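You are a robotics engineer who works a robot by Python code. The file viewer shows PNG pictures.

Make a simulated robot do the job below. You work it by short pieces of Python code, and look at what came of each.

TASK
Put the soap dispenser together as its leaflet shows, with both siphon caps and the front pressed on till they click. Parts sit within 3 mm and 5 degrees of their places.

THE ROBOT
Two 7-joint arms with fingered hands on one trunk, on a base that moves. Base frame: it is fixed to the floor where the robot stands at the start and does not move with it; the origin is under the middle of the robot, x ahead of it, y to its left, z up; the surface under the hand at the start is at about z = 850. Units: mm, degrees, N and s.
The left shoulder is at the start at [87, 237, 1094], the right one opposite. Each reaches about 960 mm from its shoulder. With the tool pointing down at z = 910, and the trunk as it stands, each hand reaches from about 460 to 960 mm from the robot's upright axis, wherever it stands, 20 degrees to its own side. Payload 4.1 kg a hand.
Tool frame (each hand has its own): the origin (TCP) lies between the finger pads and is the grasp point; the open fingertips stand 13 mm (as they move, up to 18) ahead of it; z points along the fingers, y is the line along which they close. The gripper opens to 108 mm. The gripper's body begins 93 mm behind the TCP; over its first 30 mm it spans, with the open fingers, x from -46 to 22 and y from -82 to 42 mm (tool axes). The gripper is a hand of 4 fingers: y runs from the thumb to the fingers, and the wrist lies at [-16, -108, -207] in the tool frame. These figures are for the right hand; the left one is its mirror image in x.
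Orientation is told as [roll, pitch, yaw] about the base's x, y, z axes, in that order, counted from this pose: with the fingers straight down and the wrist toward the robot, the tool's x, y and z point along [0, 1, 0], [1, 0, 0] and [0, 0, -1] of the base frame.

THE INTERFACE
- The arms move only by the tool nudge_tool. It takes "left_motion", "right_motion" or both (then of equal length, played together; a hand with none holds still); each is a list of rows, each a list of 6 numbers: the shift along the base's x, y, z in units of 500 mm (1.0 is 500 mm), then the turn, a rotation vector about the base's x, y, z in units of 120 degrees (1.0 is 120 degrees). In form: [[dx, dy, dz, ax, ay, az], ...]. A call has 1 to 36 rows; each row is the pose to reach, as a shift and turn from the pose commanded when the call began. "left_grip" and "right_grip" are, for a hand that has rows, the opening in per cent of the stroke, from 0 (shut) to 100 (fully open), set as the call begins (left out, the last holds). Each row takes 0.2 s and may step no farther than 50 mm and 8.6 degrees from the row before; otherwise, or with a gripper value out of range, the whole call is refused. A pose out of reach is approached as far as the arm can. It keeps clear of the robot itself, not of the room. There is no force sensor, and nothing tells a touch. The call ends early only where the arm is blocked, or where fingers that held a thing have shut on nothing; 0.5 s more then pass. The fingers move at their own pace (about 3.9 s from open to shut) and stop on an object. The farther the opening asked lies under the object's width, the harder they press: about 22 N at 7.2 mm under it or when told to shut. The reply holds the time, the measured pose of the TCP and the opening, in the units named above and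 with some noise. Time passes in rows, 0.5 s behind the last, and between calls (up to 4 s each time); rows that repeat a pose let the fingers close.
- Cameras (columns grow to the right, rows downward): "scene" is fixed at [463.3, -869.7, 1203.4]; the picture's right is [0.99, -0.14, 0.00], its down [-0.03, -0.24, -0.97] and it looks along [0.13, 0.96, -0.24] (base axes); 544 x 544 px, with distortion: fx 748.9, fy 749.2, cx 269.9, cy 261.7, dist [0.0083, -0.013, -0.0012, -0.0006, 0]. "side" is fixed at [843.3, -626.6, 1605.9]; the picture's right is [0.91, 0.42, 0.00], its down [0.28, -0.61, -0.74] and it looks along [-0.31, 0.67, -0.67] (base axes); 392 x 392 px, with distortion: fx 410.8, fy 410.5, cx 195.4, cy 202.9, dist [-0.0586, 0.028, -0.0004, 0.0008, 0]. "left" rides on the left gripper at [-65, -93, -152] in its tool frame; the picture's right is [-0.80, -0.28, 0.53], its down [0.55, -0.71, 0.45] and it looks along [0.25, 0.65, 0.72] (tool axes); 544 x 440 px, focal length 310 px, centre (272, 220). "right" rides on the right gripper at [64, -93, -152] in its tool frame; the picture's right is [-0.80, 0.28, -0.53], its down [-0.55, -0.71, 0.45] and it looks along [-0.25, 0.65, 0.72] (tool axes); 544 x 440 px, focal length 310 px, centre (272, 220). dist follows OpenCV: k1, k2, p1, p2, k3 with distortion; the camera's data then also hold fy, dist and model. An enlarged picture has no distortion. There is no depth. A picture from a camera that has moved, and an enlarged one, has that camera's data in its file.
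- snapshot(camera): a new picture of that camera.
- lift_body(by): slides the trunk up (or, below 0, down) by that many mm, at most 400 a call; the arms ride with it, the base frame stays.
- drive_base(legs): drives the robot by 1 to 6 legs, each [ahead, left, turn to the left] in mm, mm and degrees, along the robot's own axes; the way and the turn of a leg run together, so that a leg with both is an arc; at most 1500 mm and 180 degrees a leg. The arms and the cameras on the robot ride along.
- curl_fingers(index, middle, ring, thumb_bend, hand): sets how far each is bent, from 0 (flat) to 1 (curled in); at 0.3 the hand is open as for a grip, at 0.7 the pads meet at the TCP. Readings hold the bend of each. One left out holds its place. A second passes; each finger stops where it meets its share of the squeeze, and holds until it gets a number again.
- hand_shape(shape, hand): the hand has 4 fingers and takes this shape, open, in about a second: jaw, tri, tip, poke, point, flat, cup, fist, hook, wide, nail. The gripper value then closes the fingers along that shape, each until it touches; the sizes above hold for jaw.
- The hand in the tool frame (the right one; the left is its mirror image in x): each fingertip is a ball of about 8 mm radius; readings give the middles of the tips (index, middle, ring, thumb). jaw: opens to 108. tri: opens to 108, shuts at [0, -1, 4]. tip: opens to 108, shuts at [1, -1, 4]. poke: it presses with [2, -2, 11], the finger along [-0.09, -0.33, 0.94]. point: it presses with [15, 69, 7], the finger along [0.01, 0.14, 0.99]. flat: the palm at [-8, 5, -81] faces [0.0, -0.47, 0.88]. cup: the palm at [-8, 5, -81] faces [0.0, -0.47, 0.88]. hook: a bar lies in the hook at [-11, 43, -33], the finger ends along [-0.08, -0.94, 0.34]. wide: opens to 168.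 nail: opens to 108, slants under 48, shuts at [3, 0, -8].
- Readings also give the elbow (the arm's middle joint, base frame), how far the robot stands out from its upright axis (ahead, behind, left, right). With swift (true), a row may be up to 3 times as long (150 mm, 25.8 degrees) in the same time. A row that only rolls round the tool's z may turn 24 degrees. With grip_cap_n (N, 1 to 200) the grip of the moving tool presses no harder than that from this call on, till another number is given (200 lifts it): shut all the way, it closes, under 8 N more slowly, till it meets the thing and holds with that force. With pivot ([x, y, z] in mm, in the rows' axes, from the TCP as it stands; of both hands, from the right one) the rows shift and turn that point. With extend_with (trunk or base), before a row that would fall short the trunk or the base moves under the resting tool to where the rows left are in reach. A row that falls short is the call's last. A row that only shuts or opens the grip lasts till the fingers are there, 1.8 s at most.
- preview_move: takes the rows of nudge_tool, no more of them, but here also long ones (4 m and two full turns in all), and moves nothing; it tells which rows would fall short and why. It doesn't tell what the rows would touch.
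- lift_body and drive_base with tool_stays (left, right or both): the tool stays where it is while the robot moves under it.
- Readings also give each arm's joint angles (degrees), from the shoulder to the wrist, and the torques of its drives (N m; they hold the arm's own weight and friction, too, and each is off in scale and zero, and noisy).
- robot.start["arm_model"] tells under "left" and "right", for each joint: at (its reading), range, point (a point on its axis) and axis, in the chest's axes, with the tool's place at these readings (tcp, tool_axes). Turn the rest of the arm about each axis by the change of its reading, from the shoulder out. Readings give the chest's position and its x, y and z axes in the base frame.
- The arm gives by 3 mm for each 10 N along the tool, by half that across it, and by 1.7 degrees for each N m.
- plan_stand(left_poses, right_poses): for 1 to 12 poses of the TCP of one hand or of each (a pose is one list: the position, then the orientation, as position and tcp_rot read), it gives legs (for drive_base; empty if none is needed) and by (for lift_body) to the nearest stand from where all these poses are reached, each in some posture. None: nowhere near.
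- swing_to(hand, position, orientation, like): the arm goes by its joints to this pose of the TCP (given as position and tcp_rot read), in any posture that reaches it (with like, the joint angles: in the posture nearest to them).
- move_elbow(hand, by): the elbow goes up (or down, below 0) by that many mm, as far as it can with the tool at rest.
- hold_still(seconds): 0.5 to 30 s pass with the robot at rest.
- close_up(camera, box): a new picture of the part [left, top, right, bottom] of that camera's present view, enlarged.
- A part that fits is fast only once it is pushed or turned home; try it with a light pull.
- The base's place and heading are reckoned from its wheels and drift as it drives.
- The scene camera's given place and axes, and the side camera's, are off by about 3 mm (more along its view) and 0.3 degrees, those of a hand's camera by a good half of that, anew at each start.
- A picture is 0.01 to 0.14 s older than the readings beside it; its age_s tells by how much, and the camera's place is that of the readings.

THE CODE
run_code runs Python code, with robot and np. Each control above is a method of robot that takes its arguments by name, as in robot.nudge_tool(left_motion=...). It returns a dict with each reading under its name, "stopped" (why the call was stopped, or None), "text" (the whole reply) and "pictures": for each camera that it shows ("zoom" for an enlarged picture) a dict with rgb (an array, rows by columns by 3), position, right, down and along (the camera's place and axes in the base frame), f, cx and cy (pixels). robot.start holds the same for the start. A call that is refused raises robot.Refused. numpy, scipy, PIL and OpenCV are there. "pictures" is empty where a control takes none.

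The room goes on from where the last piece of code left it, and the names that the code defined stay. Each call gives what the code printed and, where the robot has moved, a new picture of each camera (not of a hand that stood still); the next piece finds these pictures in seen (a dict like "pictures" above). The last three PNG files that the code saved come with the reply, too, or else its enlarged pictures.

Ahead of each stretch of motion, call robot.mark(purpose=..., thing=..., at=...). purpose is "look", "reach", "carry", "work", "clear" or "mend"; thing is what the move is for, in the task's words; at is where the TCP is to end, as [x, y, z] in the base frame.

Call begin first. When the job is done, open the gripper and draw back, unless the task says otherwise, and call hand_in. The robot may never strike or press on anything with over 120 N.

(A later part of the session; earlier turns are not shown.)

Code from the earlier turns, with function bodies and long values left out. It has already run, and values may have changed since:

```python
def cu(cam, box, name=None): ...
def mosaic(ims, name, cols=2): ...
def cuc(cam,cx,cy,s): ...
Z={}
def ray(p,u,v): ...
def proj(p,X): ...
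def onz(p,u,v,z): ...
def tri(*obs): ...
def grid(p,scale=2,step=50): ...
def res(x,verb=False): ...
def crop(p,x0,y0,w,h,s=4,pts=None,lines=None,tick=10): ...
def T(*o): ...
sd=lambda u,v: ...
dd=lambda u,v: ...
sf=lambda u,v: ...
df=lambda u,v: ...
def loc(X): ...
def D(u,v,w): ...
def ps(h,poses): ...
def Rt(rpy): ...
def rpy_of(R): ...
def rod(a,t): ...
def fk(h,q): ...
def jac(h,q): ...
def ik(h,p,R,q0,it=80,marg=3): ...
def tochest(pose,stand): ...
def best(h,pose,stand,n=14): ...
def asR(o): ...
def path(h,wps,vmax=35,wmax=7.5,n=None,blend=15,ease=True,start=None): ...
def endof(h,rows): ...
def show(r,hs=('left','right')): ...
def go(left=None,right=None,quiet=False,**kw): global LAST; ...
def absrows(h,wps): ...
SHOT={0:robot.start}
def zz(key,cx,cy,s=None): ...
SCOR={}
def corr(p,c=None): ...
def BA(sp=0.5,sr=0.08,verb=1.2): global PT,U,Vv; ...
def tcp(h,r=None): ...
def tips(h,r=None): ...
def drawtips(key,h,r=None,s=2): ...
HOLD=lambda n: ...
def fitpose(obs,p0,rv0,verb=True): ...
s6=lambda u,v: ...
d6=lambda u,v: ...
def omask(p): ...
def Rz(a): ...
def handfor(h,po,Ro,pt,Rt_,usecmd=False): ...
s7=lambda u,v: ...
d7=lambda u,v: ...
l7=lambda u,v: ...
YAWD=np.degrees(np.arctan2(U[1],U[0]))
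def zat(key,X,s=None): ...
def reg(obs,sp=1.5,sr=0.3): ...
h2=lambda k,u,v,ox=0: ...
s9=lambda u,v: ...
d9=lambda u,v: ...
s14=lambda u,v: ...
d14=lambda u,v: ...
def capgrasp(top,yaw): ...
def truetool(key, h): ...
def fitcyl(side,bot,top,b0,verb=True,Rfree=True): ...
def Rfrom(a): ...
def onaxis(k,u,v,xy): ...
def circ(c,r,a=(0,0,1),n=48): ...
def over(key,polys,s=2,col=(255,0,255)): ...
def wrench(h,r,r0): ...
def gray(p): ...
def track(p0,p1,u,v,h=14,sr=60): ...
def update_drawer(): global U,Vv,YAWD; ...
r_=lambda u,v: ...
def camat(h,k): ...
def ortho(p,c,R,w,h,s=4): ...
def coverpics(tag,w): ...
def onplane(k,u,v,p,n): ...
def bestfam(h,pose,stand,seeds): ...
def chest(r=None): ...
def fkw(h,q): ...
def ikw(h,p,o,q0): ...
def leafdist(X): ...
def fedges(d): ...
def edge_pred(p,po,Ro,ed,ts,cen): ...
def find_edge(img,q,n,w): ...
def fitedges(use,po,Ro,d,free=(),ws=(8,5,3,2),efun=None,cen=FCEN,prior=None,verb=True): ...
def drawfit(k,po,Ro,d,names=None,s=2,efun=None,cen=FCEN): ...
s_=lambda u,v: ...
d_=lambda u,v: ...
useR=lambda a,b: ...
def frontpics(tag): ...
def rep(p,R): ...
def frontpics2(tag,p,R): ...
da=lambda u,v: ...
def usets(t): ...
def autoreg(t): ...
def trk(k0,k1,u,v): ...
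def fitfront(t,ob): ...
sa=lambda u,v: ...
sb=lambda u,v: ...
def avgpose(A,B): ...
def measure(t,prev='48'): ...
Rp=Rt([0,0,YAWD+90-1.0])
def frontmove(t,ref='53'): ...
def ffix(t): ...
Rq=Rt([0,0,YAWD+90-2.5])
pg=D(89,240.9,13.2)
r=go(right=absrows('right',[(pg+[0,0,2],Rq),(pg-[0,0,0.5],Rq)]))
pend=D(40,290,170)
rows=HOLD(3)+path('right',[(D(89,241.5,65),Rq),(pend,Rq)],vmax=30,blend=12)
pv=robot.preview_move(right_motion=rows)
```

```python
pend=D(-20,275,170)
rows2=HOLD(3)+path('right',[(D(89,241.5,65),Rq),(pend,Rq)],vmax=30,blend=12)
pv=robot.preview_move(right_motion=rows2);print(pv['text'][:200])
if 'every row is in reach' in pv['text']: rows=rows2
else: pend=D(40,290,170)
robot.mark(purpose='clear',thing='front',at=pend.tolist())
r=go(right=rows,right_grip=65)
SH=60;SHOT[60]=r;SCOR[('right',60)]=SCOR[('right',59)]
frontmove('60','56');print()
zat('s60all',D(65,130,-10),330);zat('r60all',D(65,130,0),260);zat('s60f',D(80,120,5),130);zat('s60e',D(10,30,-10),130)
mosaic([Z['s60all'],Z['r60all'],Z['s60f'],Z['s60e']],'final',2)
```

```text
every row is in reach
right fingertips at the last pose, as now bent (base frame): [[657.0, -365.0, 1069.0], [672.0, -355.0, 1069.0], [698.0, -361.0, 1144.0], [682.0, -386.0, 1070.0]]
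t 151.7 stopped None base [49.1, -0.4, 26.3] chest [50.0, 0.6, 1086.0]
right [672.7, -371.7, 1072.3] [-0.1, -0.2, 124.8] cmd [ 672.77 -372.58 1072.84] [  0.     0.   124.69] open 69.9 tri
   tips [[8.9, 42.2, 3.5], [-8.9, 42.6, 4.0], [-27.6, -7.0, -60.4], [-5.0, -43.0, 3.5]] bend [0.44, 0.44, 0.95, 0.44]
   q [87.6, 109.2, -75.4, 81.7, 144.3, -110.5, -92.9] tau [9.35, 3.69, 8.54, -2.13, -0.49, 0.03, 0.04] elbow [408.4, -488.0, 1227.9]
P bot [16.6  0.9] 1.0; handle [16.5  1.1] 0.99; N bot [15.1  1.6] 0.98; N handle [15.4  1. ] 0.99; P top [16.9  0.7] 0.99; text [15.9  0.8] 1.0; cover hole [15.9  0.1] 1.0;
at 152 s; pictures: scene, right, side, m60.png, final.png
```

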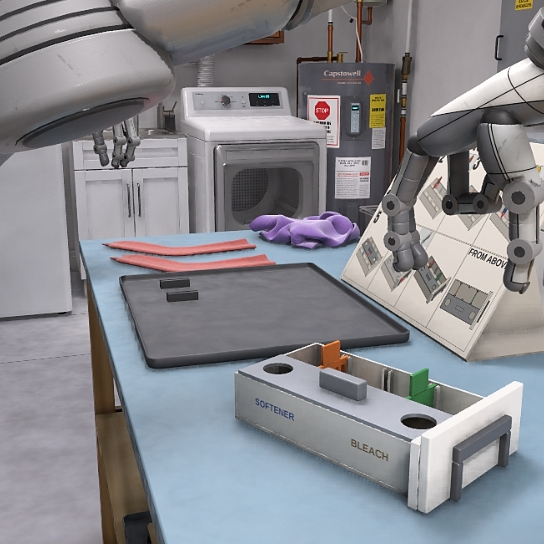

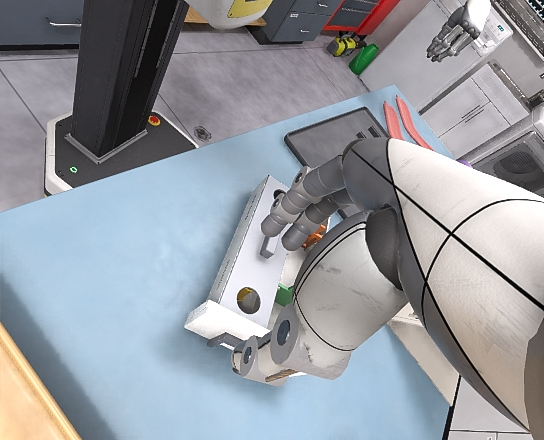

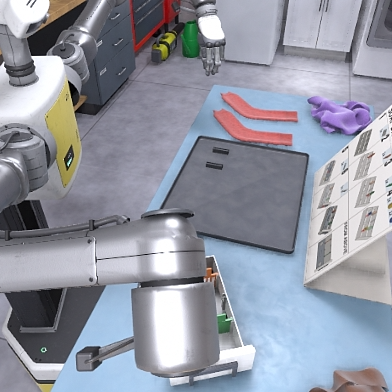

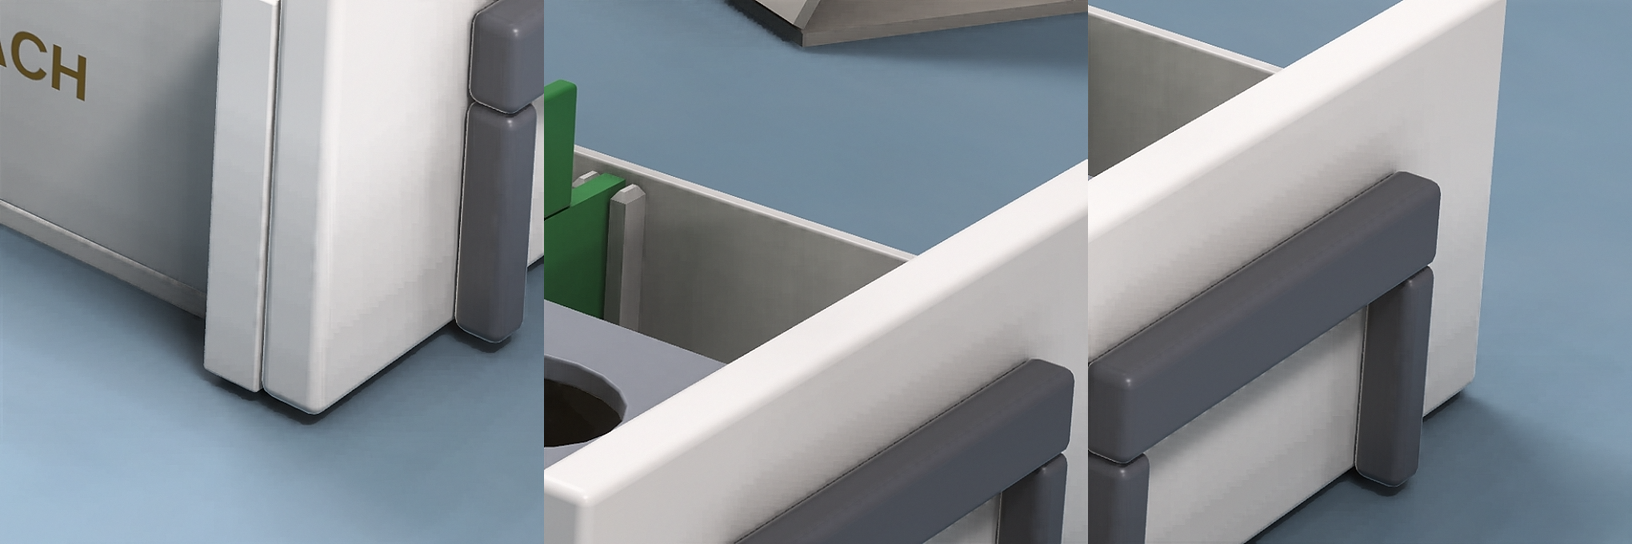

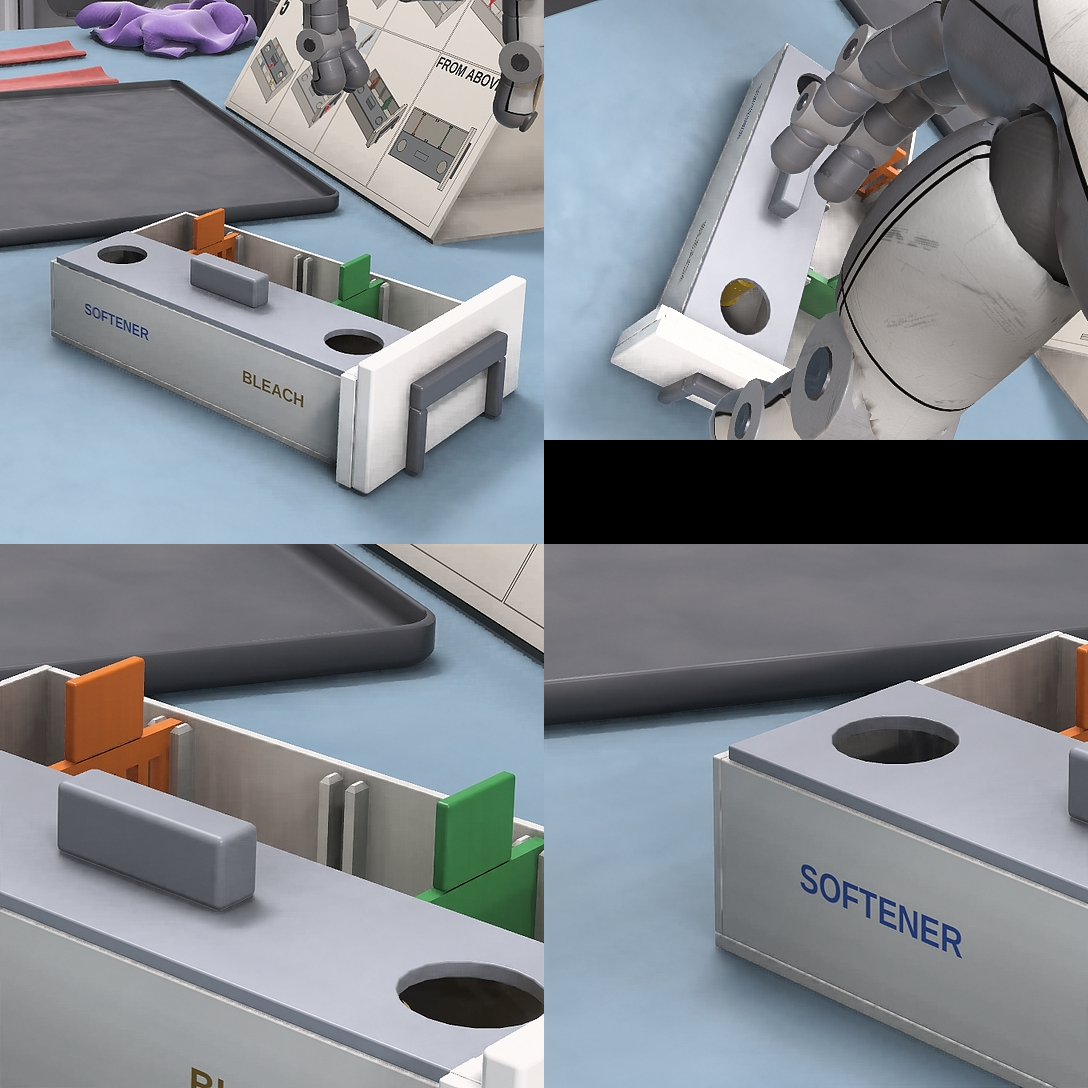

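```python
zz('s60L',465,297,91);zz('s60M',428,278,91);zz('d60a',222,315,130);zz('d60L',345,225,130)
mosaic([Z['s60L'],Z['s60M'],Z['d60a'],Z['d60L']],'final2',2)
```

```text
at 152 s; pictures: final2.png
```

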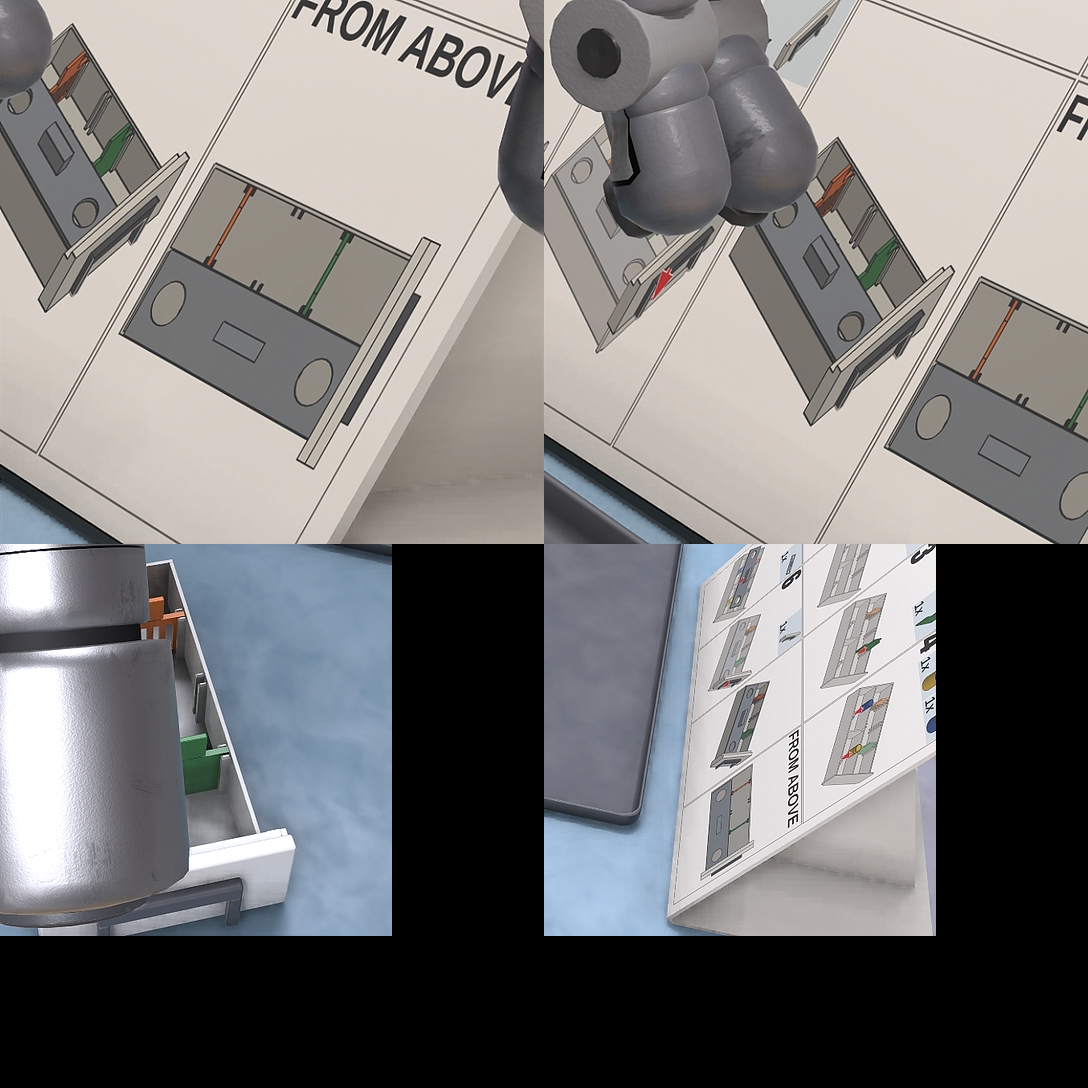

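Request:
hand_in()

```text
Handed in.
```

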